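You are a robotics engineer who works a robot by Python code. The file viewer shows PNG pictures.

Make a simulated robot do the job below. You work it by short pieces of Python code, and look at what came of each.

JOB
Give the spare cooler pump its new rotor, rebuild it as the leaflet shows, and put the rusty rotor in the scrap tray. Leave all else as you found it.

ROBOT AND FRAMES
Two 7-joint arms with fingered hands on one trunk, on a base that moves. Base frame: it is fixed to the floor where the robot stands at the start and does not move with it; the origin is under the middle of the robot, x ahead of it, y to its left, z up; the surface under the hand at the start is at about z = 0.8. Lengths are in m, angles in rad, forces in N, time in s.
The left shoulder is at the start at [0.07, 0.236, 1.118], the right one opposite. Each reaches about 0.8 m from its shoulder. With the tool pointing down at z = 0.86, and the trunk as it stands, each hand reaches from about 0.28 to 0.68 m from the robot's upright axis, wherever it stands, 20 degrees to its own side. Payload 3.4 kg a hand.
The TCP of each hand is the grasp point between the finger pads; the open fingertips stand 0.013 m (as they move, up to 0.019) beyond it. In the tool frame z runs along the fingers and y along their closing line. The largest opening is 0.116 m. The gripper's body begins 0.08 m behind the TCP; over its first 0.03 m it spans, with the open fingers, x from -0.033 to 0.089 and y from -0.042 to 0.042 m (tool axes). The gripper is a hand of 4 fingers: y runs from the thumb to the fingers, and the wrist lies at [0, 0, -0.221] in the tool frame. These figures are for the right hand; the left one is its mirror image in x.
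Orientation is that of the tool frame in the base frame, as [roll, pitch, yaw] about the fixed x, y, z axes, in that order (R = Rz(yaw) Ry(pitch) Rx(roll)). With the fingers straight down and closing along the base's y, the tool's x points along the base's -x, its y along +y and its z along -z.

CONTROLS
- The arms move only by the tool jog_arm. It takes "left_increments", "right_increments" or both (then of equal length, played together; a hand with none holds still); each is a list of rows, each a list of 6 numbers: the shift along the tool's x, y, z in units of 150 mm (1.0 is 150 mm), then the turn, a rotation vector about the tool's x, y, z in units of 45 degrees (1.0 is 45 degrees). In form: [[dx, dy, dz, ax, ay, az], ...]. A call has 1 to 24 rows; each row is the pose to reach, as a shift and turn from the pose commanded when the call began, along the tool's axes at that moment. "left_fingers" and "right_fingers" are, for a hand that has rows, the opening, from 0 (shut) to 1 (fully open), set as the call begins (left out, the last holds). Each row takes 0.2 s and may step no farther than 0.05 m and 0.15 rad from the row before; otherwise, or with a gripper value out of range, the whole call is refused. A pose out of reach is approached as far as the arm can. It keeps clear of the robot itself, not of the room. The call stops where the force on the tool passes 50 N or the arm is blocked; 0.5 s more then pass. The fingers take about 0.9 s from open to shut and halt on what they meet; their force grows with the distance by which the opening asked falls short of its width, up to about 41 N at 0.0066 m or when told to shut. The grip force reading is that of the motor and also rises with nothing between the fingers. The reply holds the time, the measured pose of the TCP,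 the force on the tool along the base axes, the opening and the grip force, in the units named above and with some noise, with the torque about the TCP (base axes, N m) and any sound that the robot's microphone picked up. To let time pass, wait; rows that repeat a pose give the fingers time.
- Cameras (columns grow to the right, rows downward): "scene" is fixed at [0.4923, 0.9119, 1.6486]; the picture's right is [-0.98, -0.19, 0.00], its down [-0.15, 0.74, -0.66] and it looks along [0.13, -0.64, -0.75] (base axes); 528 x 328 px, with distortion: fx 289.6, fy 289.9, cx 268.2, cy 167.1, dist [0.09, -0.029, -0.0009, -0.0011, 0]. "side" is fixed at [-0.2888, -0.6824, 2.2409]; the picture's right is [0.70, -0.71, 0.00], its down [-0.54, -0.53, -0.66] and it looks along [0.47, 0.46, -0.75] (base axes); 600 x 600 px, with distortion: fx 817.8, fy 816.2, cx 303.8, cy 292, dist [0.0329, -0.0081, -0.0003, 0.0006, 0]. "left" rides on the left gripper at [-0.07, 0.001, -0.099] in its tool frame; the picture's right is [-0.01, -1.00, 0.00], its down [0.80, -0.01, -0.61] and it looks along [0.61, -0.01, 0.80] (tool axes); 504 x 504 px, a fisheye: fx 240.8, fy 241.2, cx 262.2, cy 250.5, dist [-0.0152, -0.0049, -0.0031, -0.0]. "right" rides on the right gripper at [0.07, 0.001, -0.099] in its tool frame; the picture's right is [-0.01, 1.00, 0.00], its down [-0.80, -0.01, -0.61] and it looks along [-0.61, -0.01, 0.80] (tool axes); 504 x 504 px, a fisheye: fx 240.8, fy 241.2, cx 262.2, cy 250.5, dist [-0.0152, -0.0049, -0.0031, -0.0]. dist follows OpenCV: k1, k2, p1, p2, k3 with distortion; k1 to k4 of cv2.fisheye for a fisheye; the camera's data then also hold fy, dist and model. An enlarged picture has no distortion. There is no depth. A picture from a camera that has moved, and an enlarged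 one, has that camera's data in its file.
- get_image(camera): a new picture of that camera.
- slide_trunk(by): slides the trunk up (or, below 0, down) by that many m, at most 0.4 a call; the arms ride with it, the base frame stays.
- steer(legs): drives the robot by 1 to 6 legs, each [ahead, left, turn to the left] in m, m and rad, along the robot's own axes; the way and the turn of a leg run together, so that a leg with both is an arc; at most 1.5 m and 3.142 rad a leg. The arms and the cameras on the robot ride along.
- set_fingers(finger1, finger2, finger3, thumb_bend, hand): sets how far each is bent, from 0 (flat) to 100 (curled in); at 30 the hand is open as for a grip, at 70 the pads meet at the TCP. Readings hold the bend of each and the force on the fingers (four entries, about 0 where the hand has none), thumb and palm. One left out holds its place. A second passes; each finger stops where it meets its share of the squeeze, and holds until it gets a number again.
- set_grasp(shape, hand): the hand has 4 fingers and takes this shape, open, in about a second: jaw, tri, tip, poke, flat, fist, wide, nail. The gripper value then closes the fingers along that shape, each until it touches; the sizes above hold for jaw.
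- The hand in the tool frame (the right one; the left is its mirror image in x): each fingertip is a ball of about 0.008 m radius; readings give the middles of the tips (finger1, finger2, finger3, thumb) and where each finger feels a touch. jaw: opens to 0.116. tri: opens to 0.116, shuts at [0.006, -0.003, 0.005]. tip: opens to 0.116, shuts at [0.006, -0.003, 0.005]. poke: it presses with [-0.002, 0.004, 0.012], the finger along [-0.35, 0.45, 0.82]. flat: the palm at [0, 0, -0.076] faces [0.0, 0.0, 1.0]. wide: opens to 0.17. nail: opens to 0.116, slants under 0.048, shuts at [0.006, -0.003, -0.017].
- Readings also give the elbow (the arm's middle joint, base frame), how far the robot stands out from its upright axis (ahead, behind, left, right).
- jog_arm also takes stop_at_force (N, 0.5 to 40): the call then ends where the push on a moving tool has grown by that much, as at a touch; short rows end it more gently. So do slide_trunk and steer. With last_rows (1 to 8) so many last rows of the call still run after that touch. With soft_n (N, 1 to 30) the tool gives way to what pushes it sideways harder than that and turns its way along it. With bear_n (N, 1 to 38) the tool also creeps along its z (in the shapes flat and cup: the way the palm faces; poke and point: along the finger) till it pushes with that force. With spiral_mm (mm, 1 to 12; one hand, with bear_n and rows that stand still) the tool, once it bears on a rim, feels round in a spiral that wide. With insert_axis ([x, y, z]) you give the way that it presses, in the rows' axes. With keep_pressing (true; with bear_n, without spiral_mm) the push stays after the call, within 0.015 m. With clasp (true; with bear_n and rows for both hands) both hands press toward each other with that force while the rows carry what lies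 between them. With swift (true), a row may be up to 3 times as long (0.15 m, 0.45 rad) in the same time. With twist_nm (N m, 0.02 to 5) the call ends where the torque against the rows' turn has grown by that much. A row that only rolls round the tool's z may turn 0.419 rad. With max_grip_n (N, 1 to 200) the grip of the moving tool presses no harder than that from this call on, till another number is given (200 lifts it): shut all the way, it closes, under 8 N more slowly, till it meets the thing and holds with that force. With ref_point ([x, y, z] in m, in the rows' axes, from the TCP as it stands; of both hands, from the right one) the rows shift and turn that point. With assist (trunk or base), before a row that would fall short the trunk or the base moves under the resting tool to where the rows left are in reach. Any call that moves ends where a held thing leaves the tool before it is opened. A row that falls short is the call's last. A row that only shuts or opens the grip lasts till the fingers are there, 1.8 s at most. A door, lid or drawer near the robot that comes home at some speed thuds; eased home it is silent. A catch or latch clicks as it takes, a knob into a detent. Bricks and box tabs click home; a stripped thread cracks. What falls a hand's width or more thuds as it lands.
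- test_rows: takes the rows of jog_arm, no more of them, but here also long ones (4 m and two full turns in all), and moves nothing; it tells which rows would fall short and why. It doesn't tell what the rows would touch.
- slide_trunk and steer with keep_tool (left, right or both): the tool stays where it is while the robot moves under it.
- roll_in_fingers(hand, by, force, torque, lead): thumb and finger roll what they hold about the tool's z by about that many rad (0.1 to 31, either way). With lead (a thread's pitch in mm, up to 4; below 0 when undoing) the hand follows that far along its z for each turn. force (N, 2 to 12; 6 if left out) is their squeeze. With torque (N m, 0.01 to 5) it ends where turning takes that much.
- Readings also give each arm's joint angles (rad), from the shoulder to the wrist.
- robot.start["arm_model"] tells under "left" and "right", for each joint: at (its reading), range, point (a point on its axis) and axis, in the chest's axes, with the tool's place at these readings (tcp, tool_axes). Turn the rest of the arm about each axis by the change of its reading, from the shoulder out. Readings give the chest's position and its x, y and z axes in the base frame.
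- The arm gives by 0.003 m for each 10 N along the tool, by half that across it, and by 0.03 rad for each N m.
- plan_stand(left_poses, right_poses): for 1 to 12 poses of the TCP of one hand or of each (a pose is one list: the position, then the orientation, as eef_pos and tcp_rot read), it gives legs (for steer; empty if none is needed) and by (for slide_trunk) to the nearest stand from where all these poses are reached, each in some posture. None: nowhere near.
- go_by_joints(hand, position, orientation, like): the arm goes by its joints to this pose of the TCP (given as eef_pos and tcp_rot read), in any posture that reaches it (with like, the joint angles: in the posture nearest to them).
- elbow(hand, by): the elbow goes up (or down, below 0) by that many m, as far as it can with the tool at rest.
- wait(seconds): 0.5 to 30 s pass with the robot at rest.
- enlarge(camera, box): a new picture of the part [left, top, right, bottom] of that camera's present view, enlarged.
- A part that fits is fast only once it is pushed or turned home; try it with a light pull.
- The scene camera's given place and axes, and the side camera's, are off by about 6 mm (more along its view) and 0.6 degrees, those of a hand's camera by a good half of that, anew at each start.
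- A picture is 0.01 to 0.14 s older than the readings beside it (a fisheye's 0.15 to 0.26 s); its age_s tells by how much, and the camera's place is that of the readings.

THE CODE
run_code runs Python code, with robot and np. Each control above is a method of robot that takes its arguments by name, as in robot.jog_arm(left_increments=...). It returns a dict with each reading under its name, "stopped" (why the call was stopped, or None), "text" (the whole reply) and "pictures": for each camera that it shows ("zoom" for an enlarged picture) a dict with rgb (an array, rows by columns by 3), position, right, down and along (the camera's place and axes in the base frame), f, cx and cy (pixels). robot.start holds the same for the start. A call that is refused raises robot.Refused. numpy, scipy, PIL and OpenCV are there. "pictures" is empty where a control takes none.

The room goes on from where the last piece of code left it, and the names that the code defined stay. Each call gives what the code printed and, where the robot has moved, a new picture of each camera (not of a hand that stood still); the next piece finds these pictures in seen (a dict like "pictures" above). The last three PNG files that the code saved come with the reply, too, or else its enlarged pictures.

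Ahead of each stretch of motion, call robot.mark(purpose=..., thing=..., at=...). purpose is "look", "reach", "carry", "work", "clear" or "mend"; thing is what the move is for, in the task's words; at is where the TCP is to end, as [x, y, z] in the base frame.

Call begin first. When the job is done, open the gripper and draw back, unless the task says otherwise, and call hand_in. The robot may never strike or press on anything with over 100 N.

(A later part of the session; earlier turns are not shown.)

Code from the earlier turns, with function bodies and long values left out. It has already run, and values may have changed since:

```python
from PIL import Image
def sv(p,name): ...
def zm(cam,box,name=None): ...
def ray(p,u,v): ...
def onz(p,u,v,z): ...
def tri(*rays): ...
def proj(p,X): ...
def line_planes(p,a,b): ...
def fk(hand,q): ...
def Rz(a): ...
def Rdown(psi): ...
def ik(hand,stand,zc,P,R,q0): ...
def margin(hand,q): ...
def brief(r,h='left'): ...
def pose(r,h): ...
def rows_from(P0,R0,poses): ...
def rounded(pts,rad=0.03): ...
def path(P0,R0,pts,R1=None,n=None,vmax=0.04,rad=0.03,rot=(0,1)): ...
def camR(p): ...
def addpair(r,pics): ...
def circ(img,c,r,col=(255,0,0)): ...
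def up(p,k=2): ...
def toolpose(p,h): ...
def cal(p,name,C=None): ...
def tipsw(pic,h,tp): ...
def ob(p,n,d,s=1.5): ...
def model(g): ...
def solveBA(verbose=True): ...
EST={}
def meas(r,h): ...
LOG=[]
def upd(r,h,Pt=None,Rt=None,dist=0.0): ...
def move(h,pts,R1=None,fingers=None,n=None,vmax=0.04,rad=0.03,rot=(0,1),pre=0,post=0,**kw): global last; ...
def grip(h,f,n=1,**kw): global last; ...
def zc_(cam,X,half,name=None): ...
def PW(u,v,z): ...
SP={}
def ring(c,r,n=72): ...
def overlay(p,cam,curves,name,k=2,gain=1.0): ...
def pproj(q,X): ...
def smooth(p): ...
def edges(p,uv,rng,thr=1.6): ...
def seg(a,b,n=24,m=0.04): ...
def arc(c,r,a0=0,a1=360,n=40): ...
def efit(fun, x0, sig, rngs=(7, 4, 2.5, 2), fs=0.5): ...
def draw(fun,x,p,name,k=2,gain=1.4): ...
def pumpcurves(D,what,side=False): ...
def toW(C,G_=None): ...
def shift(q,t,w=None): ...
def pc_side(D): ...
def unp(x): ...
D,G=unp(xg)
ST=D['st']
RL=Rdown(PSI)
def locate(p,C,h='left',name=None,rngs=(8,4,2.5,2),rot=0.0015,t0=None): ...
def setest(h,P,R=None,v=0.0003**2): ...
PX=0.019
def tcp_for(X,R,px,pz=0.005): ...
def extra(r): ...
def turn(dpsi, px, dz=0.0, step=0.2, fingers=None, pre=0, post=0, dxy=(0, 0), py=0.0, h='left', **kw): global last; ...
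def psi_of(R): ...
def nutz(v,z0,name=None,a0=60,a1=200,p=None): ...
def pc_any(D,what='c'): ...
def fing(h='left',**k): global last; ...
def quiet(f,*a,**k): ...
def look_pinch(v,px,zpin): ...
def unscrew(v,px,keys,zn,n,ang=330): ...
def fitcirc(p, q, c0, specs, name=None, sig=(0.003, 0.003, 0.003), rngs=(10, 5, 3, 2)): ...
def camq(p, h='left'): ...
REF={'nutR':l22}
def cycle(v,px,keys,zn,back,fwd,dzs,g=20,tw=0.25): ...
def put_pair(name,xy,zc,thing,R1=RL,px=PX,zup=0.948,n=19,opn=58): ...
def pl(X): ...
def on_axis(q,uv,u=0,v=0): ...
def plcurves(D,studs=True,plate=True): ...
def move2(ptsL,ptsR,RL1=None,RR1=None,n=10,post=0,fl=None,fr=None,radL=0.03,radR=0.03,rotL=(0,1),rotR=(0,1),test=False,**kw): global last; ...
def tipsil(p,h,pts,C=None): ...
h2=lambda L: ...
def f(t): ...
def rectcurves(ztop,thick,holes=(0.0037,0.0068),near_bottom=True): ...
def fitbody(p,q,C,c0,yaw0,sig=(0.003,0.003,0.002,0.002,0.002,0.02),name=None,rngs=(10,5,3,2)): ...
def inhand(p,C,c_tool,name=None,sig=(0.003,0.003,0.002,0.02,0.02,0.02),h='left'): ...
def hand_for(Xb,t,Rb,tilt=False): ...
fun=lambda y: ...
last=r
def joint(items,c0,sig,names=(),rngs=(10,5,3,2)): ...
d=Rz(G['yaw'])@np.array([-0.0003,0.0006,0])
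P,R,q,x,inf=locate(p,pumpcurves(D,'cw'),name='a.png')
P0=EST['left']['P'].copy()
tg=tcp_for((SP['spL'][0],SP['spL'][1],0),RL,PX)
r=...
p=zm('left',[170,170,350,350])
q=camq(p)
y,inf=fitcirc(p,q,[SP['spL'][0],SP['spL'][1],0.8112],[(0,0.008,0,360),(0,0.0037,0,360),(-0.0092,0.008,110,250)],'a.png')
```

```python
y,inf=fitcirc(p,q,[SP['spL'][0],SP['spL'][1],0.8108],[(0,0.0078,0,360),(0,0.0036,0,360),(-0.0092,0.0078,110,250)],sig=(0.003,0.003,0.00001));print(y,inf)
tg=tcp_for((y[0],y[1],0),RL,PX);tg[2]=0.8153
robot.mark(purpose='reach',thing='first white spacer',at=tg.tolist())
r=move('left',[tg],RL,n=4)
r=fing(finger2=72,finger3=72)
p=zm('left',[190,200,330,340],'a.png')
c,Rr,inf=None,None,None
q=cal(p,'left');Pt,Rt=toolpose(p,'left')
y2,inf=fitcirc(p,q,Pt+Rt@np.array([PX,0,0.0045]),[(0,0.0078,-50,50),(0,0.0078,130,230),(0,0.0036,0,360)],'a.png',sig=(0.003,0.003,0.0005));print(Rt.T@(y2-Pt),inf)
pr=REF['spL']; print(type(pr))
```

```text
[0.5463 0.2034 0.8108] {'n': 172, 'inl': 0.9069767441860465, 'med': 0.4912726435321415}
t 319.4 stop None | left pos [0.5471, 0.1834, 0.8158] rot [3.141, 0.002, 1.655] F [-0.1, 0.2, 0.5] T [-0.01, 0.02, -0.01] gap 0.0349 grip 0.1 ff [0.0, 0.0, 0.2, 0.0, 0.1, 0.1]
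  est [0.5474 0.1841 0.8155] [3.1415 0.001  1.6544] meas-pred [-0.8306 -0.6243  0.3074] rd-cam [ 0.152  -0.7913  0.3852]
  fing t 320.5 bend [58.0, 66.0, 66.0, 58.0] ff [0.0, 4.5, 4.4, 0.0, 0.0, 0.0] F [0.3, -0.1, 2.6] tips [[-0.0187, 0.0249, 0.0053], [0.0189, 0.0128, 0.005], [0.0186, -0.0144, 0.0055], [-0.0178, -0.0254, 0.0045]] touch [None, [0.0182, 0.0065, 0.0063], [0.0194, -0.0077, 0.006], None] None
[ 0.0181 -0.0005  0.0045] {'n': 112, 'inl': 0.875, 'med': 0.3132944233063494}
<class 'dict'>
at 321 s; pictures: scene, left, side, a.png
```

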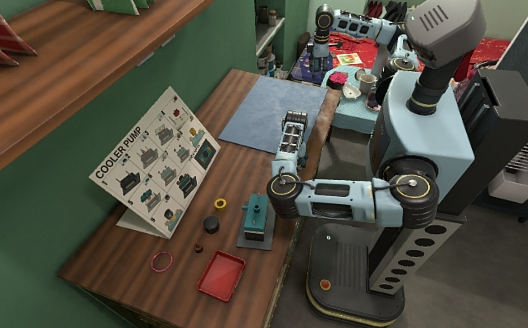

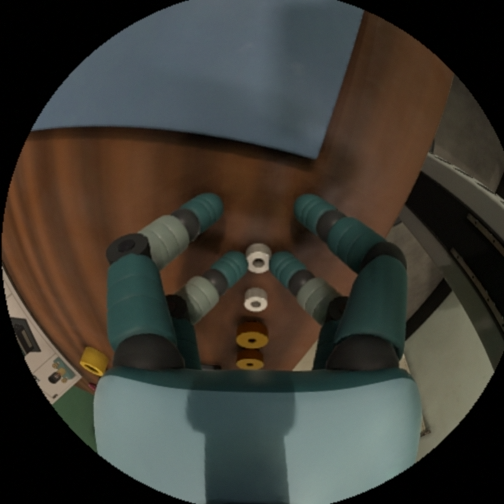

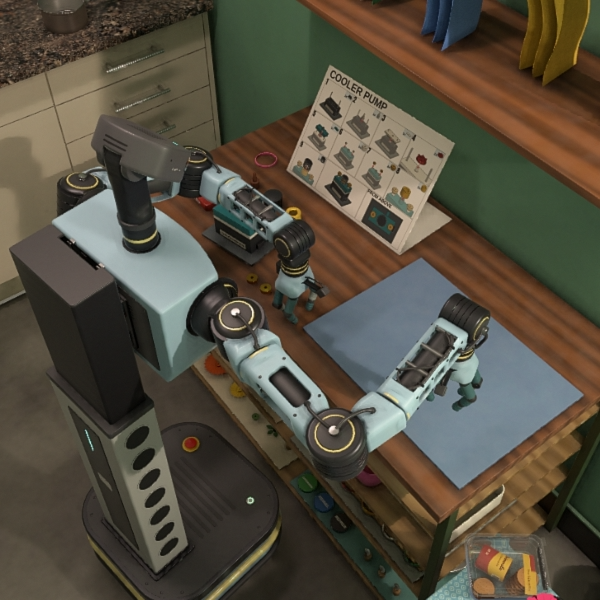

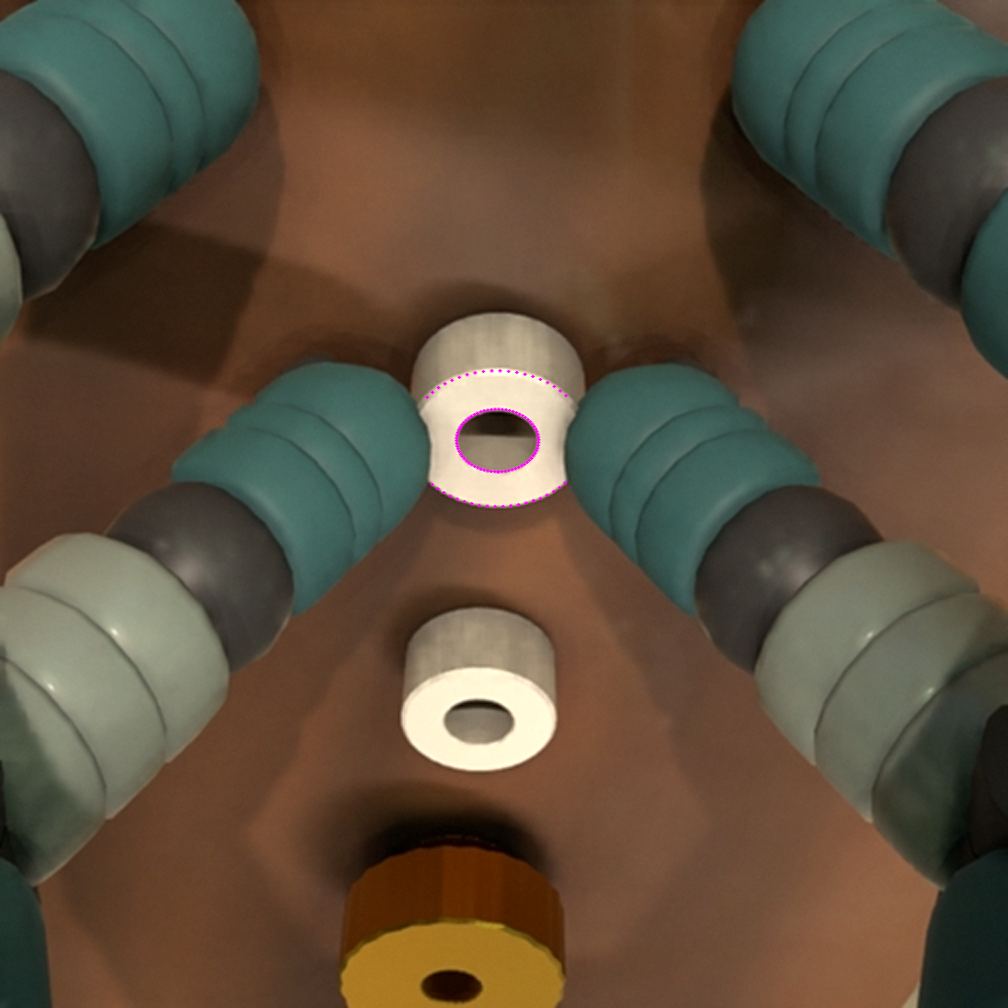

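```python
sp_t=np.array([0.0181,-0.0005,0.0045])
S=PW(0,ST,0.9143)
tg=S-RL@sp_t; tg[2]=0.9325
robot.mark(purpose='carry',thing='first spacer onto the left stud',at=[tg[0],tg[1],0.905])
P0=EST['left']['P'].copy()
r=move('left',[(P0[0],P0[1],0.87),(0.575,0.29,0.948),(tg[0],tg[1]-0.005,0.948),tg],RL,n=18,rad=0.04,post=3)
p=zm('left',[150,150,370,370])
P,R,q,x,inf=locate(p,pumpcurves(D,'cw'),name='a.png');print(P,np.degrees(psi_of(R)),inf)
ps=zc_('side',PW(0,ST,0.915),22,'b.png')
pc=zc_('scene',PW(0,ST,0.915),18,'c.png')
```

```text
t 322.3 stop stopped in row 7 (left hand): the held thing left the tool; the commanded pose is now the measured one | left pos [0.5577, 0.2142, 0.8927] rot [-3.141, 0.005, 1.655] F [-0.2, 0.0, 0.0] T [0.04, 0.01, 0.0] gap 0.036 grip 0.0 ff [0.1, 0.1, 0.0, 0.2, 0.1, 0.0]
  >> ['stopped in row 7 (left hand): the held thing left the tool; the commanded pose is now the measured one']
  est [0.5567 0.2139 0.8923] [3.1415 0.0035 1.6549] meas-pred [ -62.9296 -264.0156  -40.2434] rd-cam [2.0078 0.6919 0.8867]
[0.5492 0.2162 0.8934] 94.86979928070524 {'n': 26, 'inl': 0.7692307692307693, 'med': 0.40376990767397614}
at 322 s; pictures: scene, left, side, a.png, b.png, c.png
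```

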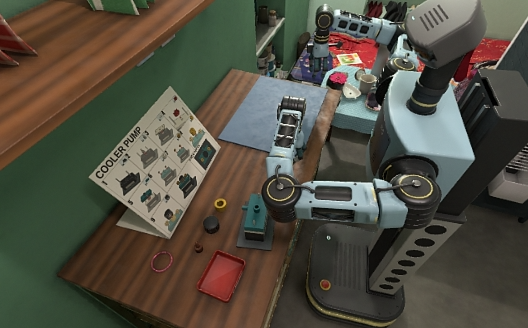

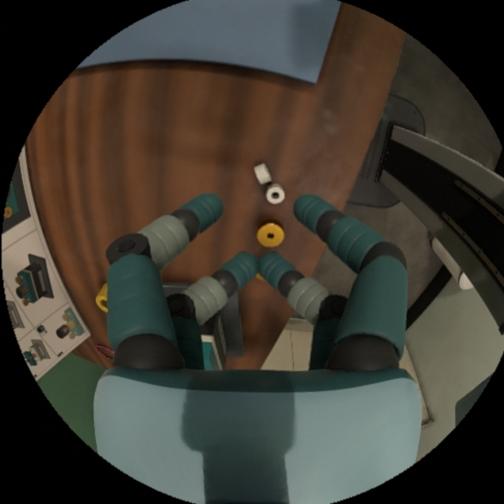

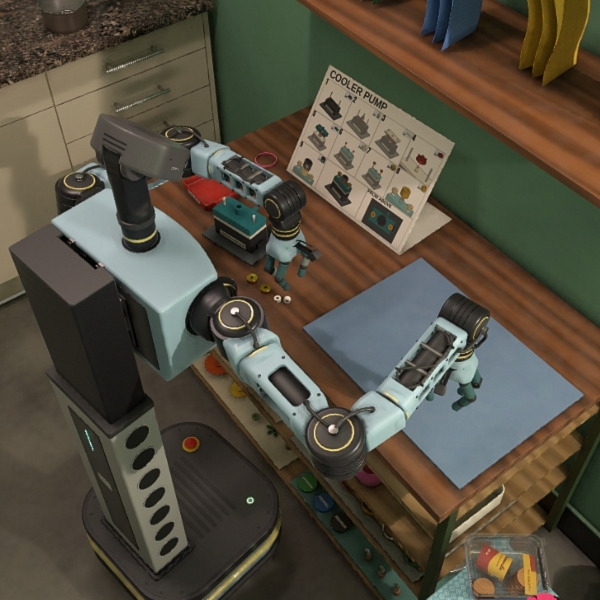

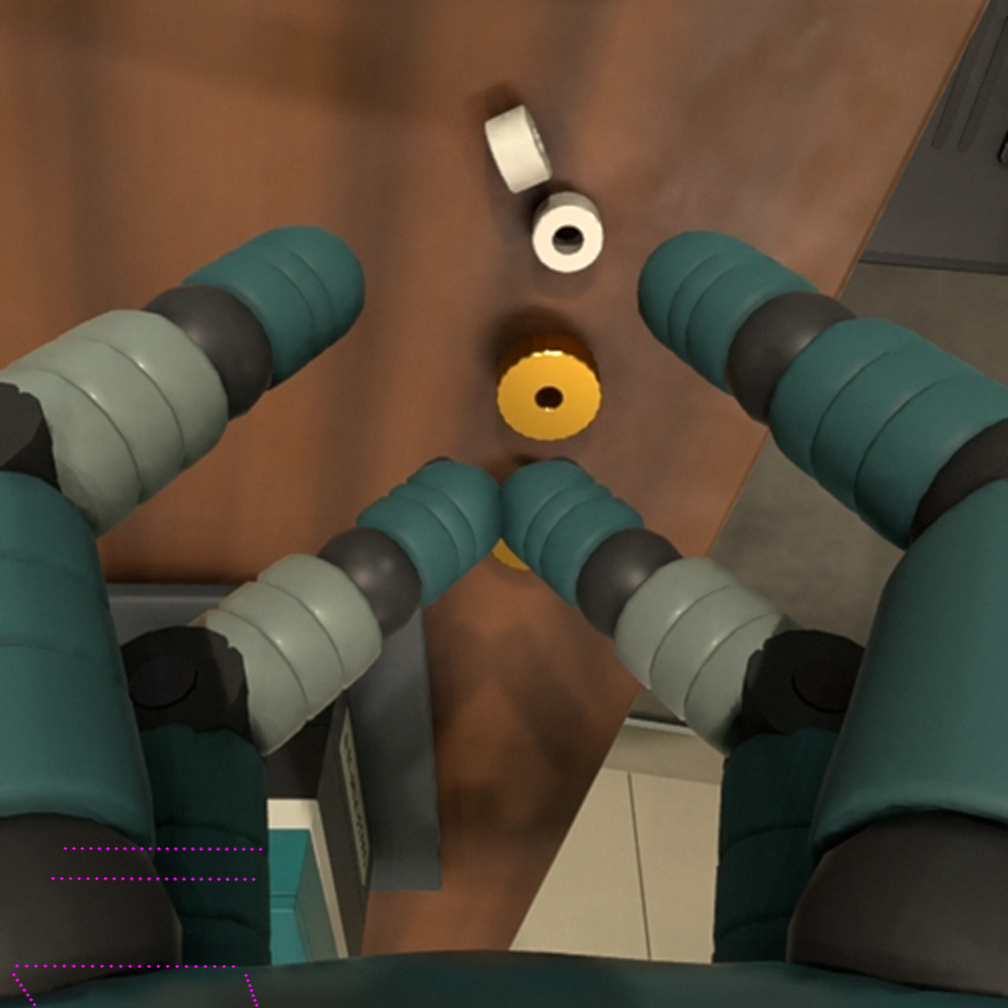

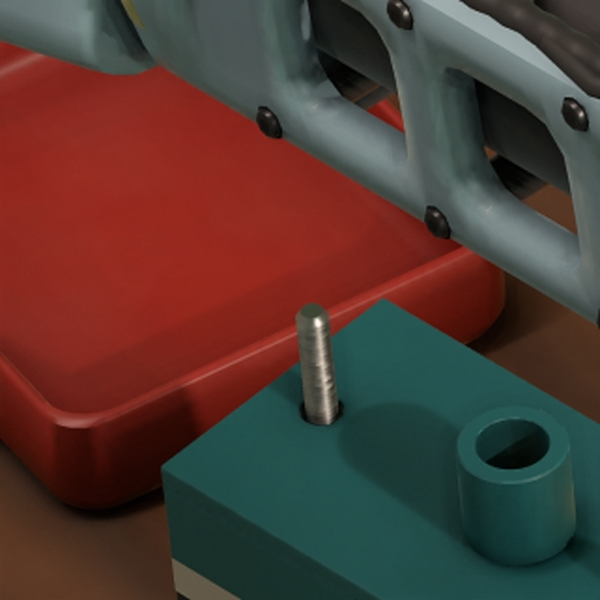

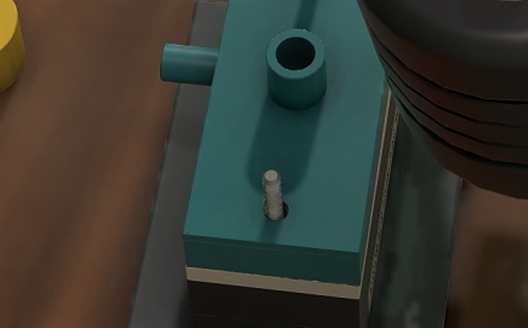

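```python
p=zm('left',[225,145,315,235],'a.png');q=camq(p)
y,inf=fitcirc(p,q,[SP['spR'][0],SP['spR'][1],0.8105],[(0,0.0078,0,360),(0,0.0036,0,360),(-0.0092,0.0078,110,250)],sig=(0.003,0.003,0.00001));print('upright',y,inf)
ps=zc_('side',[0.55,0.228,0.808],14,'b.png')
ys,inf=fitcirc(ps,cal(ps,'side'),[SP['spR'][0],SP['spR'][1],0.8105],[(0,0.0078,0,360),(0,0.0036,0,360),(-0.0092,0.0078,110,250)],sig=(0.003,0.003,0.00001));print('upright side',ys,inf)
ims=[REF[k]['rgb'] for k in('spacer_on','spacer_up','spR','spL')]
Image.fromarray(np.vstack([np.hstack(ims[:2]),np.hstack(ims[2:])])).save('c.png')
for k in('spacer_on','spacer_up','spR','spL'):
    pr=REF[k];qq=cal(pr,'left');Pt,Rt=toolpose(pr,'left')
    y2,inf=fitcirc(pr,qq,Pt+Rt@np.array([PX,0,0.0045]),[(0,0.0078,-50,50),(0,0.0078,130,230),(0,0.0036,0,360)],sig=(0.003,0.003,0.00001));print(k,Rt.T@(y2-Pt),inf,Pt)
print([ (r['time'],r['left_eef_pos'],r['left_finger forces'],r['left_ft_force']) for h,r in LOG[-4:]])
```

```text
upright [0.5451 0.2403 0.8105] {'n': 42, 'inl': 0.6666666666666666, 'med': 0.6368204300443197}
upright side [0.5444 0.2402 0.8105] {'n': 168, 'inl': 0.7202380952380952, 'med': 0.49615899499947125}
spacer_on [ 0.0194 -0.0001  0.0045] {'n': 105, 'inl': 0.7047619047619048, 'med': 0.3568250386933977} [0.6264 0.3814 0.9063]
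spacer_up [ 0.0195 -0.0001  0.0045] {'n': 112, 'inl': 0.8482142857142857, 'med': 0.40383704428402273} [0.626  0.3808 0.9375]
spR [ 0.0202 -0.0004  0.0045] {'n': 112, 'inl': 0.8214285714285714, 'med': 0.26134063371953464} [0.546  0.2207 0.8148]
spL [0.0177 0.0006 0.0045] {'n': 112, 'inl': 0.8125, 'med': 0.3187323682909855} [0.5468 0.1843 0.815 ]
[(314.7, [0.6127, 0.4164, 0.9423], [0.1, 0.1, 0.1, 0.0, 0.1, 0.0], [0.5, 0.1, 0.8]), (318.0, [0.5483, 0.1846, 0.8352], [0.0, 0.0, 0.1, 0.0, 0.0, 0.0], [-0.6, 0.5, -0.5]), (319.4, [0.5471, 0.1834, 0.8158], [0.0, 0.0, 0.2, 0.0, 0.1, 0.1], [-0.1, 0.2, 0.5]), (322.3, [0.5577, 0.2142, 0.8927], [0.1, 0.1, 0.0, 0.2, 0.1, 0.0], [-0.2, 0.0, 0.0])]
at 322 s; pictures: a.png, b.png, c.png
```

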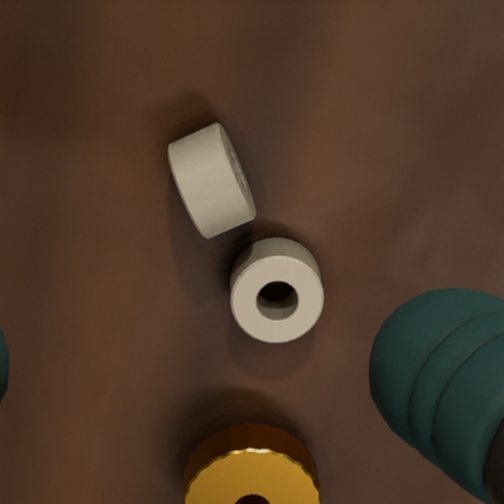

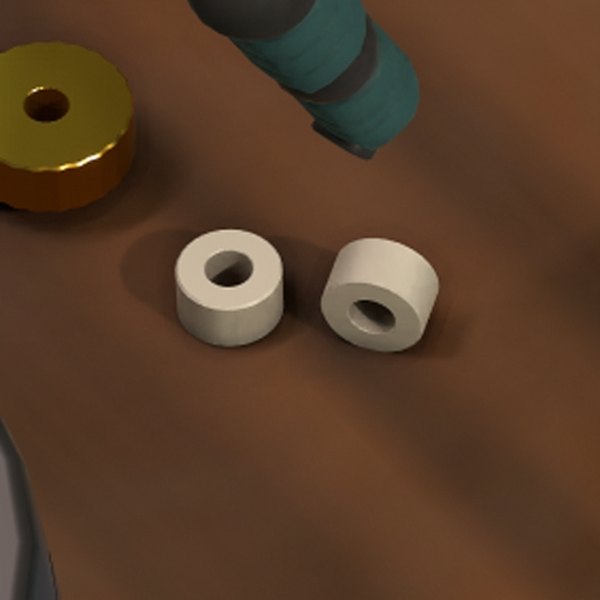

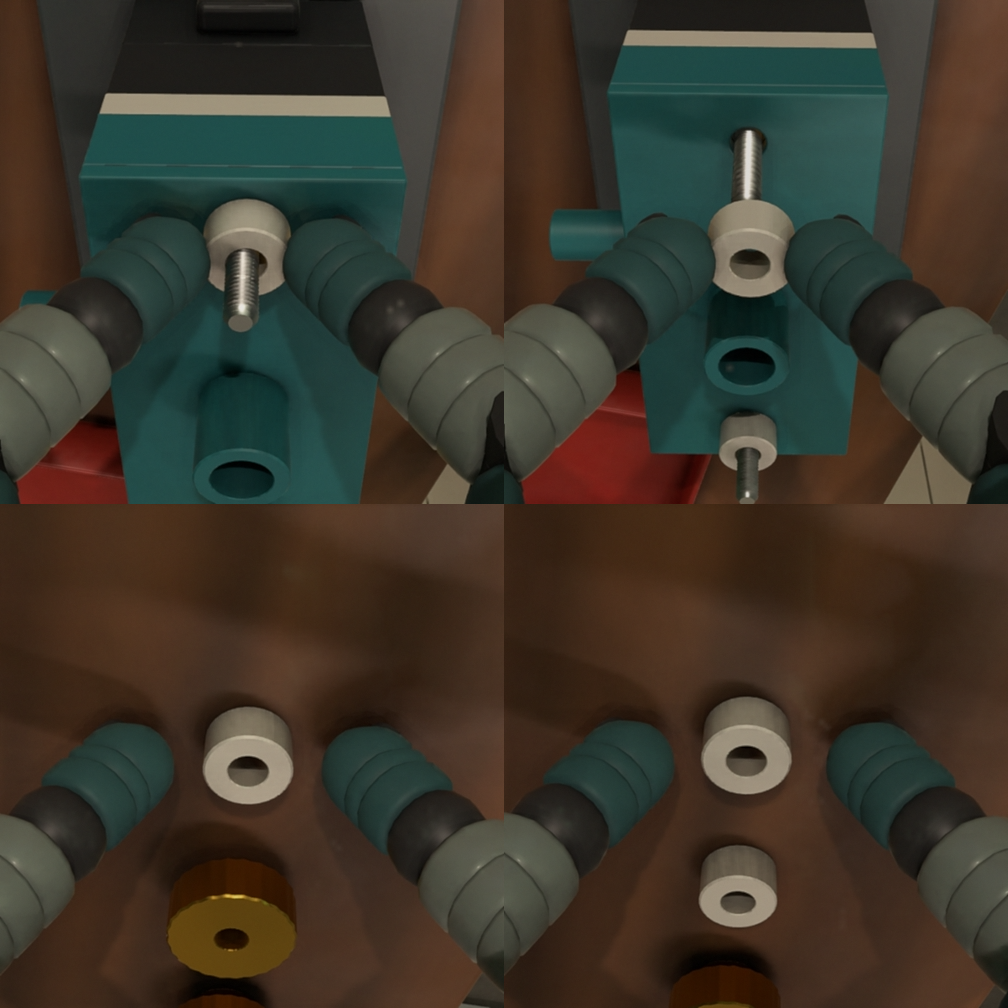

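```python
p=zm('left',[235,150,305,220]);q=camq(p)
ps=zc_('side',[0.55,0.228,0.808],12);qs=cal(ps,'side')
def cylcurves(c,az,q,r=0.0079,L=0.0092,rh=0.0036):
    a=np.array([np.cos(az),np.sin(az),0]);b=np.array([-np.sin(az),np.cos(az),0]);z=np.array([0,0,1.])
    v=q['position']-c; s=np.sign(v@a)
    t0=np.arctan2(v@z,v@b)
    def circle(cc,rr,t1,t2,n): 
        t=np.linspace(t1,t2,n);return cc+rr*(np.cos(t)[:,None]*b+np.sin(t)[:,None]*z)
    out=[circle(c+s*a*L/2,r,t0-1.4,t0+1.4,30),circle(c-s*a*L/2,r,t0-1.4,t0+1.4,30),circle(c+s*a*L/2,r,t0+1.8,t0+2*np.pi-1.8,24)]
    for t in(t0+np.pi/2,t0-np.pi/2):
        e=r*(np.cos(t)*b+np.sin(t)*z);out.append(np.linspace(c+e-a*L*0.4,c+e+a*L*0.4,12))
    return out
def fitly(items,x0,names=(),sig=(0.003,0.003,0.0005,0.2)):
    fun=lambda x:[(pp,pproj(qq,c)) for pp,qq in items for c in cylcurves(x[:3],x[3],qq)]
    x,inf=efit(fun,x0,sig,rngs=(20,10,5,3))
    for (pp,_),n in zip(items,names):draw(fun,x,pp,n)
    return x,inf
c0=onz(q,np.array([(212/504*90+225-235)/70*504,(180/504*90+145-150)/70*504]),0.8082)
print(c0)
c0=np.array(c0).ravel()
xl,inf=fitly([(p,q),(ps,qs)],np.r_[c0,np.radians(4.8+20)],['a.png','b.png']);print(xl,np.degrees(xl[3]),inf)
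```

```text
Traceback (most recent call last):
  File "code106", line 18, in <module>
    c0=onz(q,np.array([(212/504*90+225-235)/70*504,(180/504*90+145-150)/70*504]),0.8082)
TypeError: onz() missing 1 required positional argument: 'z'
at 322 s; pictures: 596_zoom.png, 598_zoom.png
```

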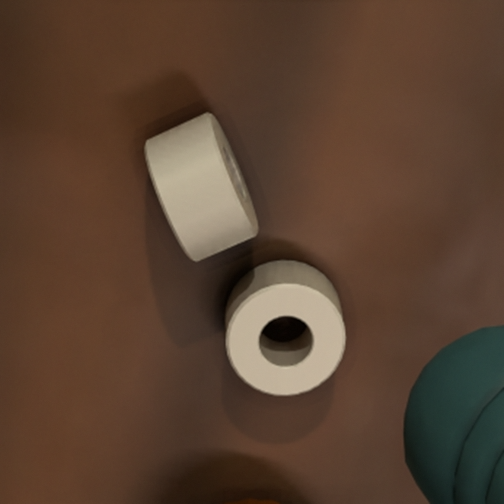

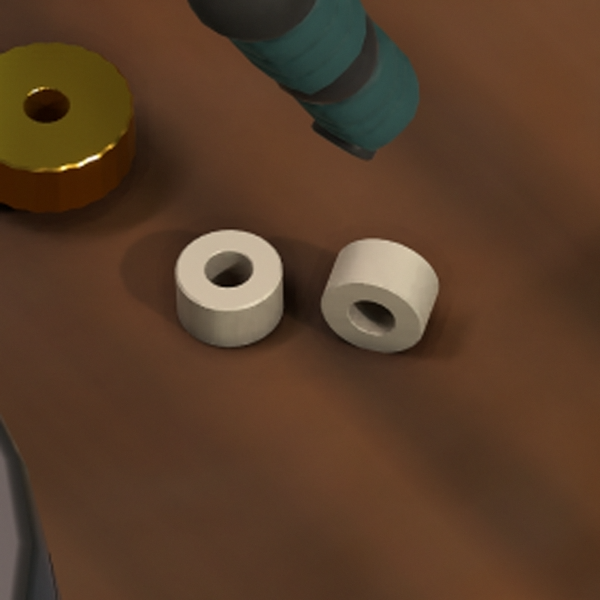

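```python
c0=np.array(onz(q,202,187,0.8082)).ravel();print(c0,onz(qs,380,295,0.8082))
xl,inf=fitly([(p,q),(ps,qs)],np.r_[c0,np.radians(4.8+22)],['a.png','b.png']);print(xl,np.degrees(xl[3]),inf)
x1,inf=fitly([(p,q)],xl,sig=(0.003,0.003,0.00001,0.2));print(x1,inf)
x2,inf=fitly([(ps,qs)],xl,sig=(0.003,0.003,0.00001,0.2));print(x2,inf)
spec=[(0,0.0079,0,360),(0,0.0036,0,360),(-0.0092,0.0079,110,250)]
yu,inf=joint([(p,q,spec),(ps,qs,spec)],[0.545,0.2409,0.8095],(0.003,0.003,0.002));print(yu,inf)
```

```text
[0.5542 0.205  0.8082] [0.558  0.222  0.8082]
[0.5541 0.2051 0.808  0.436 ] 24.983716668082327 {'n': 112, 'inl': 0.5, 'med': 0.9993145433124906}
[0.5542 0.205  0.808  0.4322] {'n': 90, 'inl': 0.4777777777777778, 'med': 1.0333839203540767}
[0.5547 0.2026 0.808  0.179 ] {'n': 28, 'inl': 0.4642857142857143, 'med': 1.0487049093406722}
[0.5451 0.241  0.8092] {'n': 241, 'inl': 0.8215767634854771, 'med': 0.31656456369894154}
at 322 s; pictures: a.png, b.png
```

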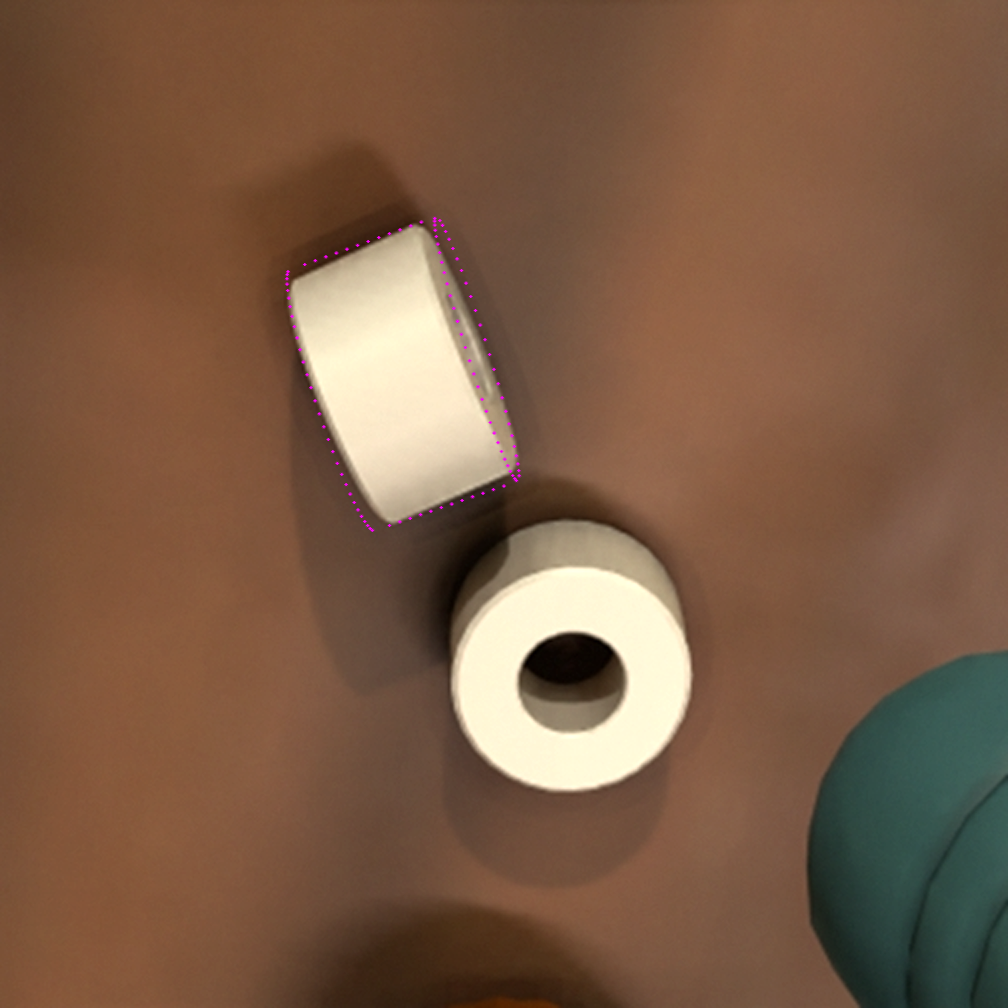

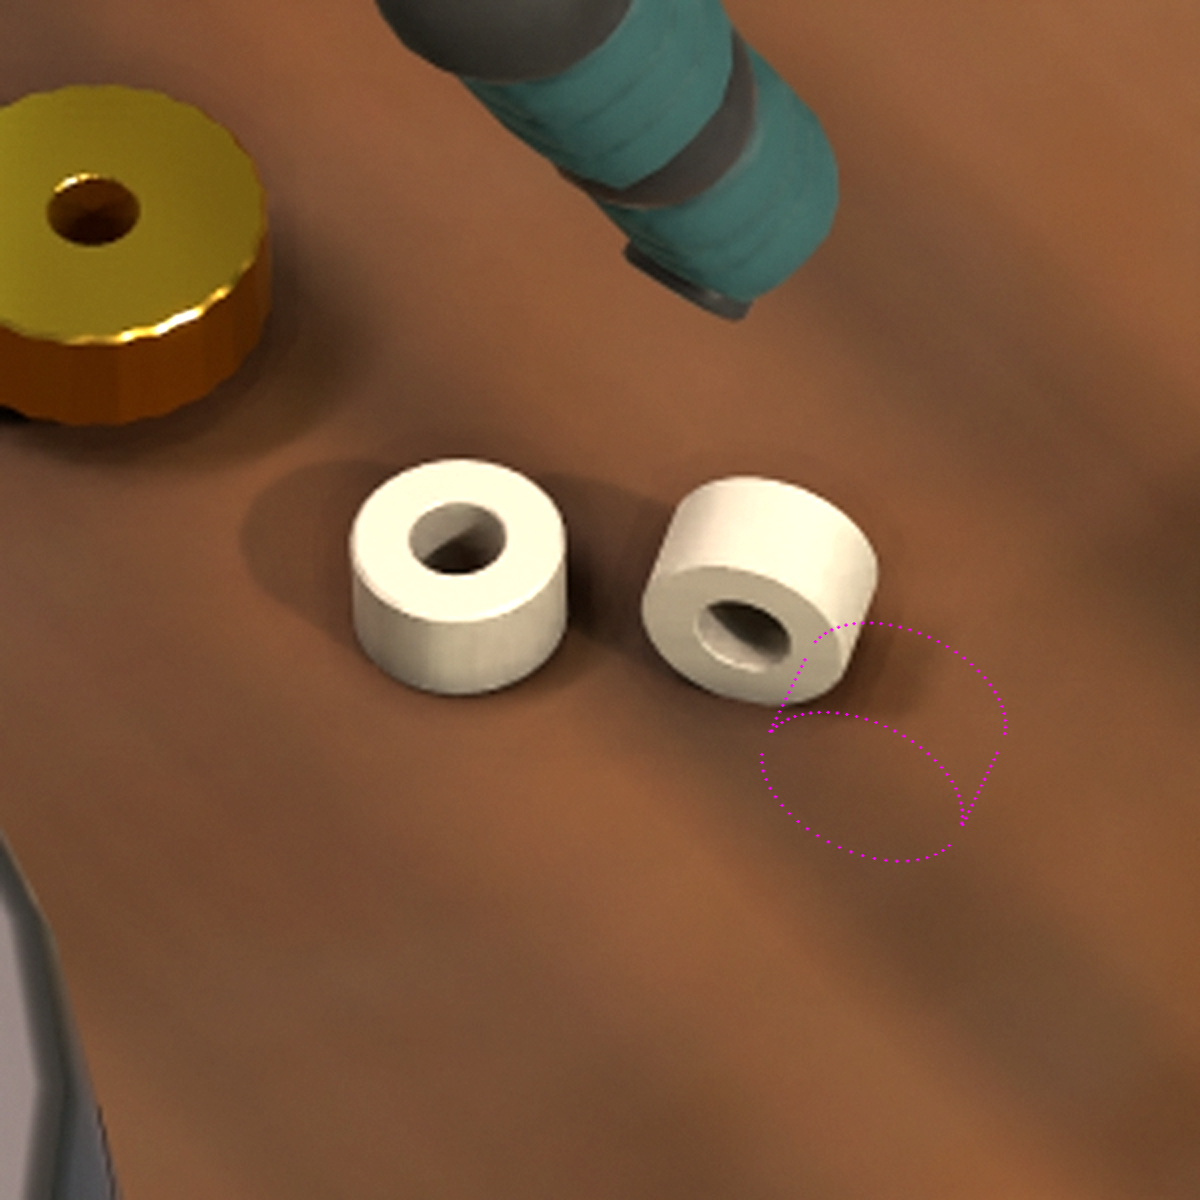

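```python
xl,inf=fitly([(ps,qs)],[0.558,0.222,0.808,np.radians(25)],sig=(0.003,0.003,0.00001,0.2));print(xl,np.degrees(xl[3]),inf)
R110=Rdown(np.radians(110))
tg=tcp_for((0.5451,0.241,0),R110,0.0188);tg[2]=0.8135
robot.mark(purpose='reach',thing='upright white spacer',at=tg.tolist())
r=move('left',[(tg[0],tg[1],0.86),(tg[0],tg[1],0.823)],R110,fingers=0.30,n=7,rad=0.02,rot=(0,0.7),post=3,max_grip_n=18)
p=zm('left',[190,190,330,330]);q=camq(p)
y,inf=fitcirc(p,q,[0.5451,0.241,0.8093],spec,'a.png',sig=(0.003,0.003,0.00001));print(y,inf)
E=EST['left'];print('in tool',E['R'].T@(y-E['P']))
ps=zc_('side',[0.55,0.228,0.812],18,'b.png')
```

```text
[0.5578 0.222  0.808  0.5151] 29.513401673470046 {'n': 107, 'inl': 0.7663551401869159, 'med': 0.6091232381051183}
t 324.5 stop None | left pos [0.5517, 0.2232, 0.8213] rot [3.141, 0.003, 1.92] F [-0.1, 0.7, 0.2] T [-0.02, -0.03, 0.0] gap 0.0346 grip 0.1 ff [0.0, 0.0, 0.1, 0.0, 0.0, 0.1]
  est [0.5511 0.2232 0.8223] [-3.1415  0.0015  1.9203] meas-pred [-0.7457 -0.249  -1.1236] rd-cam [ 1.8314  0.2305 -1.1528]
[0.5441 0.2405 0.8093] {'n': 172, 'inl': 0.7383720930232558, 'med': 0.3068319982876041}
in tool [ 0.0187 -0.0007  0.013 ]
at 325 s; pictures: scene, left, side, a.png, b.png
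```

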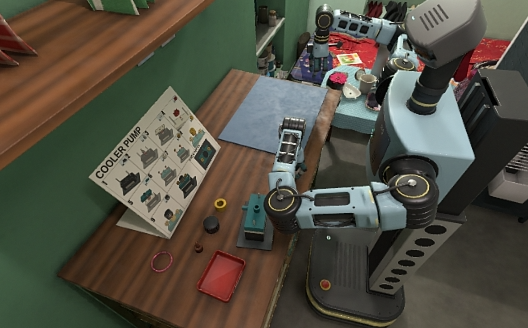

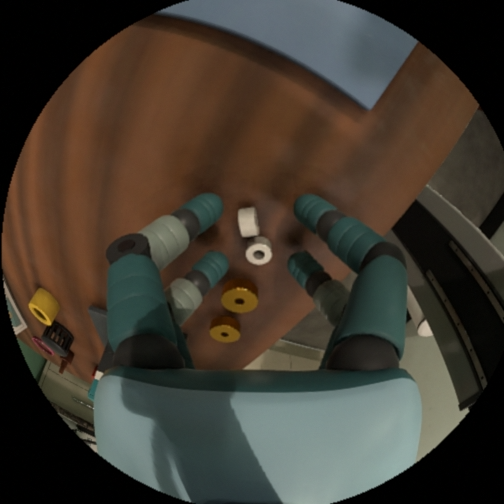

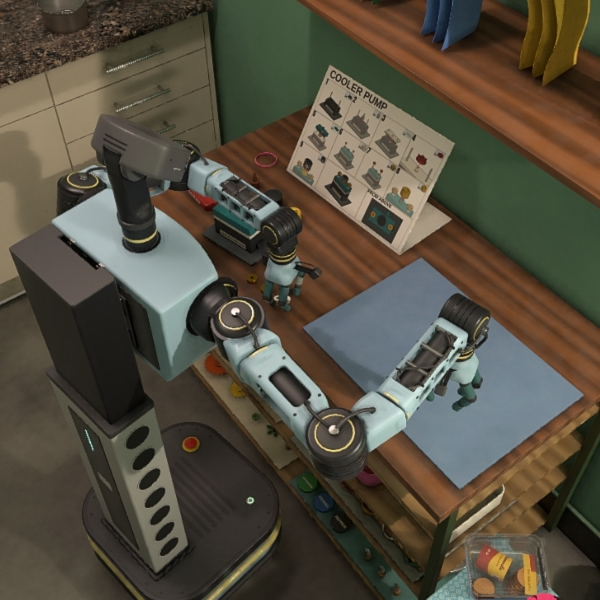

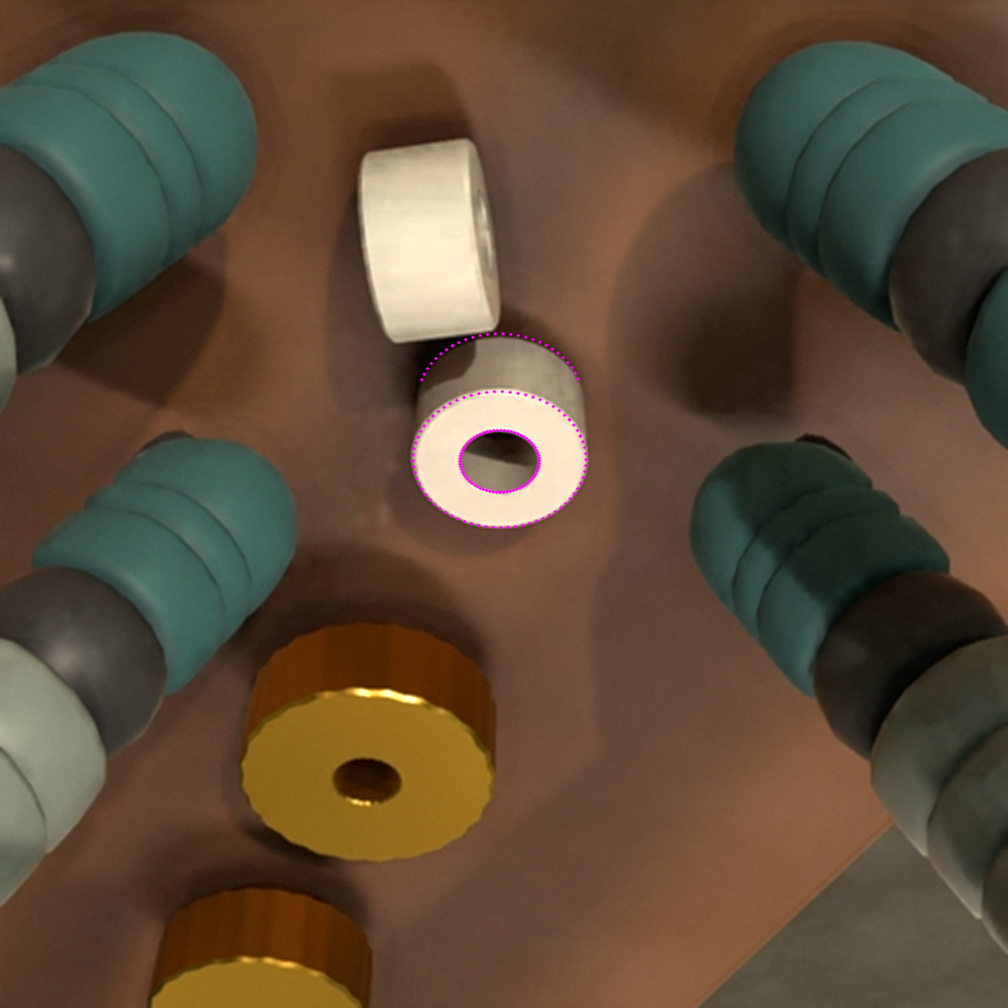

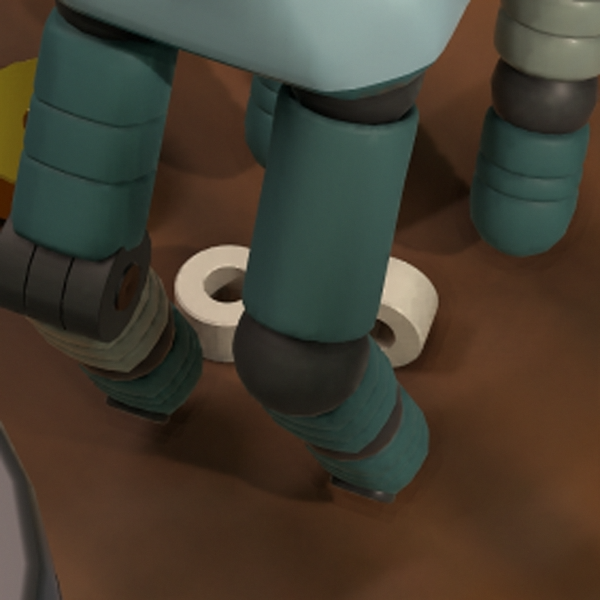

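```python
tg=tcp_for((y[0],y[1],0),R110,0.0188);tg[2]=0.8105
r=move('left',[tg],R110,n=6,stop_at_force=4.0)
print(r['left_fingertips'],r['left_touch'])
r=fing(finger2=72,finger3=72)
p=zm('left',[190,200,330,340])
q=cal(p,'left');Pt,Rt=toolpose(p,'left')
y2,inf=fitcirc(p,q,Pt+Rt@np.array([PX,0,0.0045]),[(0,0.0078,-50,50),(0,0.0078,130,230),(0,0.0036,0,360)],'a.png',sig=(0.003,0.003,0.00001));print(Rt.T@(y2-Pt),inf,Pt)
```

```text
t 326.4 stop stopped in row 6 (left hand): the force on the tool changed by as much as was asked; the commanded pose now lies on the row's line, as far along as the tool got | left pos [0.5511, 0.2218, 0.8139] rot [3.139, 0.003, 1.92] F [0.5, -0.1, 1.5] T [0.04, -0.06, -0.01] gap 0.035 grip 0.0 ff [0.3, 0.6, 0.7, 0.0, 0.0, 0.1]
  >> ["stopped in row 6 (left hand): the force on the tool changed by as much as was asked; the commanded pose now lies on the row's line, as far along as the tool got"]
  est [0.5508 0.2229 0.8139] [3.141  0.001  1.9196] meas-pred [0.2687 0.0663 3.3552] rd-cam [ 0.6936 -2.1866  0.0896]
[[-0.019, 0.0259, 0.0057], [0.0182, 0.0255, 0.0054], [0.0187, -0.0254, 0.0048], [-0.0178, -0.0254, 0.0045]] [[-0.0153, 0.0284, 0.014], [0.021, 0.0275, 0.0138], [0.0202, -0.0275, 0.0134], None]
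  fing t 327.2 bend [58.0, 60.0, 60.0, 58.0] ff [0.0, 2.1, 1.6, 0.1, 0.1, 0.0] F [0.0, 0.2, 3.7] tips [[-0.019, 0.0259, 0.0057], [0.0188, 0.0229, 0.0061], [0.0193, -0.0228, 0.0064], [-0.0178, -0.0254, 0.0045]] touch [None, [0.0191, 0.0253, 0.0153], [0.0192, -0.0243, 0.0155], None] None
[0.0181 0.0003 0.0045] {'n': 112, 'inl': 0.8303571428571429, 'med': 0.37239499158108713} [0.5514 0.2243 0.8152]
at 327 s; pictures: scene, left, side, a.png
```

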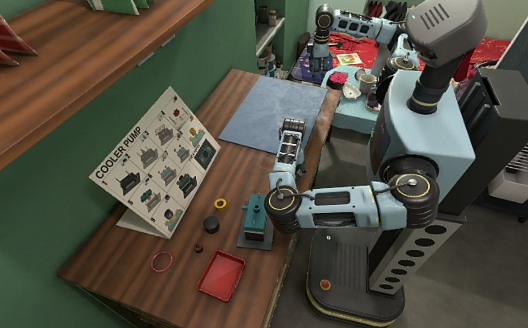

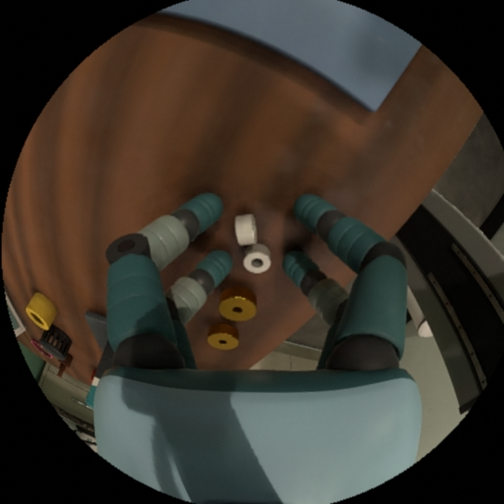

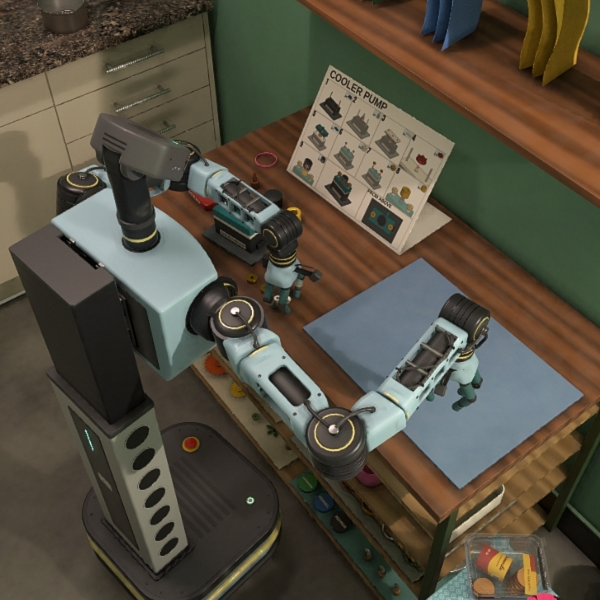

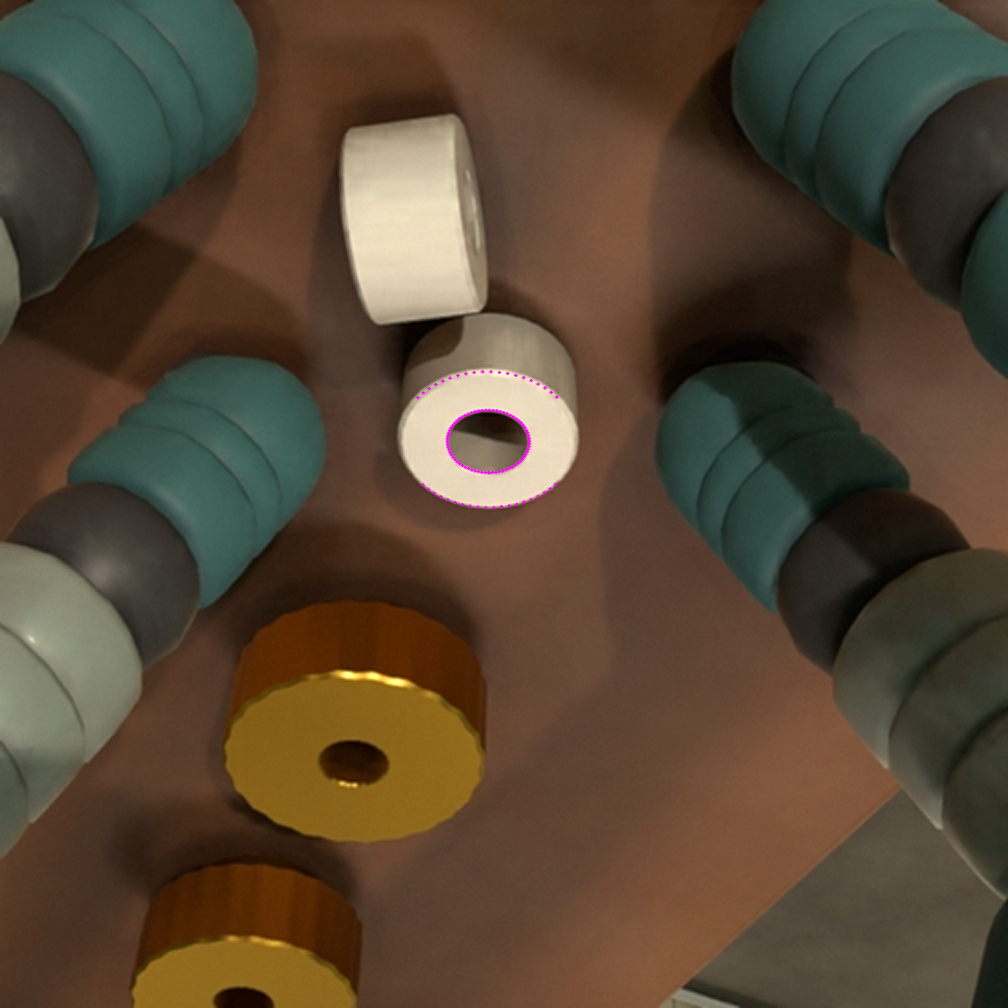

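```python
r=robot.jog_arm(left_increments=[[0]*6],max_grip_n=30);brief(r);print(r['left_bend'],r['left_fingertips'],r['left_touch'])
if max(r['left_bend'])<64:
    r=fing(finger2=72,finger3=72)
def sp_in(name='a.png',z=0.0045,rr=0.0078):
    p=zm('left',[190,200,330,340])
    q=cal(p,'left');Pt,Rt=toolpose(p,'left')
    y2,inf=fitcirc(p,q,Pt+Rt@np.array([PX,0,z]),[(0,rr,-50,50),(0,rr,130,230),(0,0.0036,0,360)],name,sig=(0.003,0.003,0.00001));t=Rt.T@(y2-Pt);print('in hand',t,inf,Pt);return t,p
t,p=sp_in();print(r['left_eef_pos'])
```

```text
t 327.5 stop None | left pos [0.5513, 0.2227, 0.8155] rot [3.141, 0.001, 1.92] F [-0.8, 0.9, 4.2] T [0.06, 0.01, -0.02] gap 0.0361 grip 1.8 ff [0.0, 2.0, 1.6, 0.0, 0.1, 0.0]
[58.0, 60.0, 60.0, 58.0] [[-0.019, 0.0259, 0.0057], [0.0188, 0.0229, 0.0061], [0.0193, -0.0228, 0.0064], [-0.0178, -0.0254, 0.0045]] [None, [0.0195, 0.0248, 0.0148], [0.0195, -0.0249, 0.0154], None]
  fing t 328.4 bend [58.0, 66.0, 66.0, 58.0] ff [0.0, 2.9, 4.9, 0.0, 0.0, 0.1] F [0.4, -0.3, 2.8] tips [[-0.019, 0.0259, 0.0057], [0.0192, 0.0142, 0.005], [0.0193, -0.014, 0.0054], [-0.0178, -0.0254, 0.0045]] touch [None, [0.0179, 0.0076, 0.0052], [0.0195, -0.0104, 0.0091], None] None
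in hand [ 0.0182 -0.0002  0.0045] {'n': 112, 'inl': 0.8214285714285714, 'med': 0.2927445332170822} [0.5516 0.2242 0.8148]
[0.5513, 0.2227, 0.815]
at 328 s; pictures: scene, side, a.png
```

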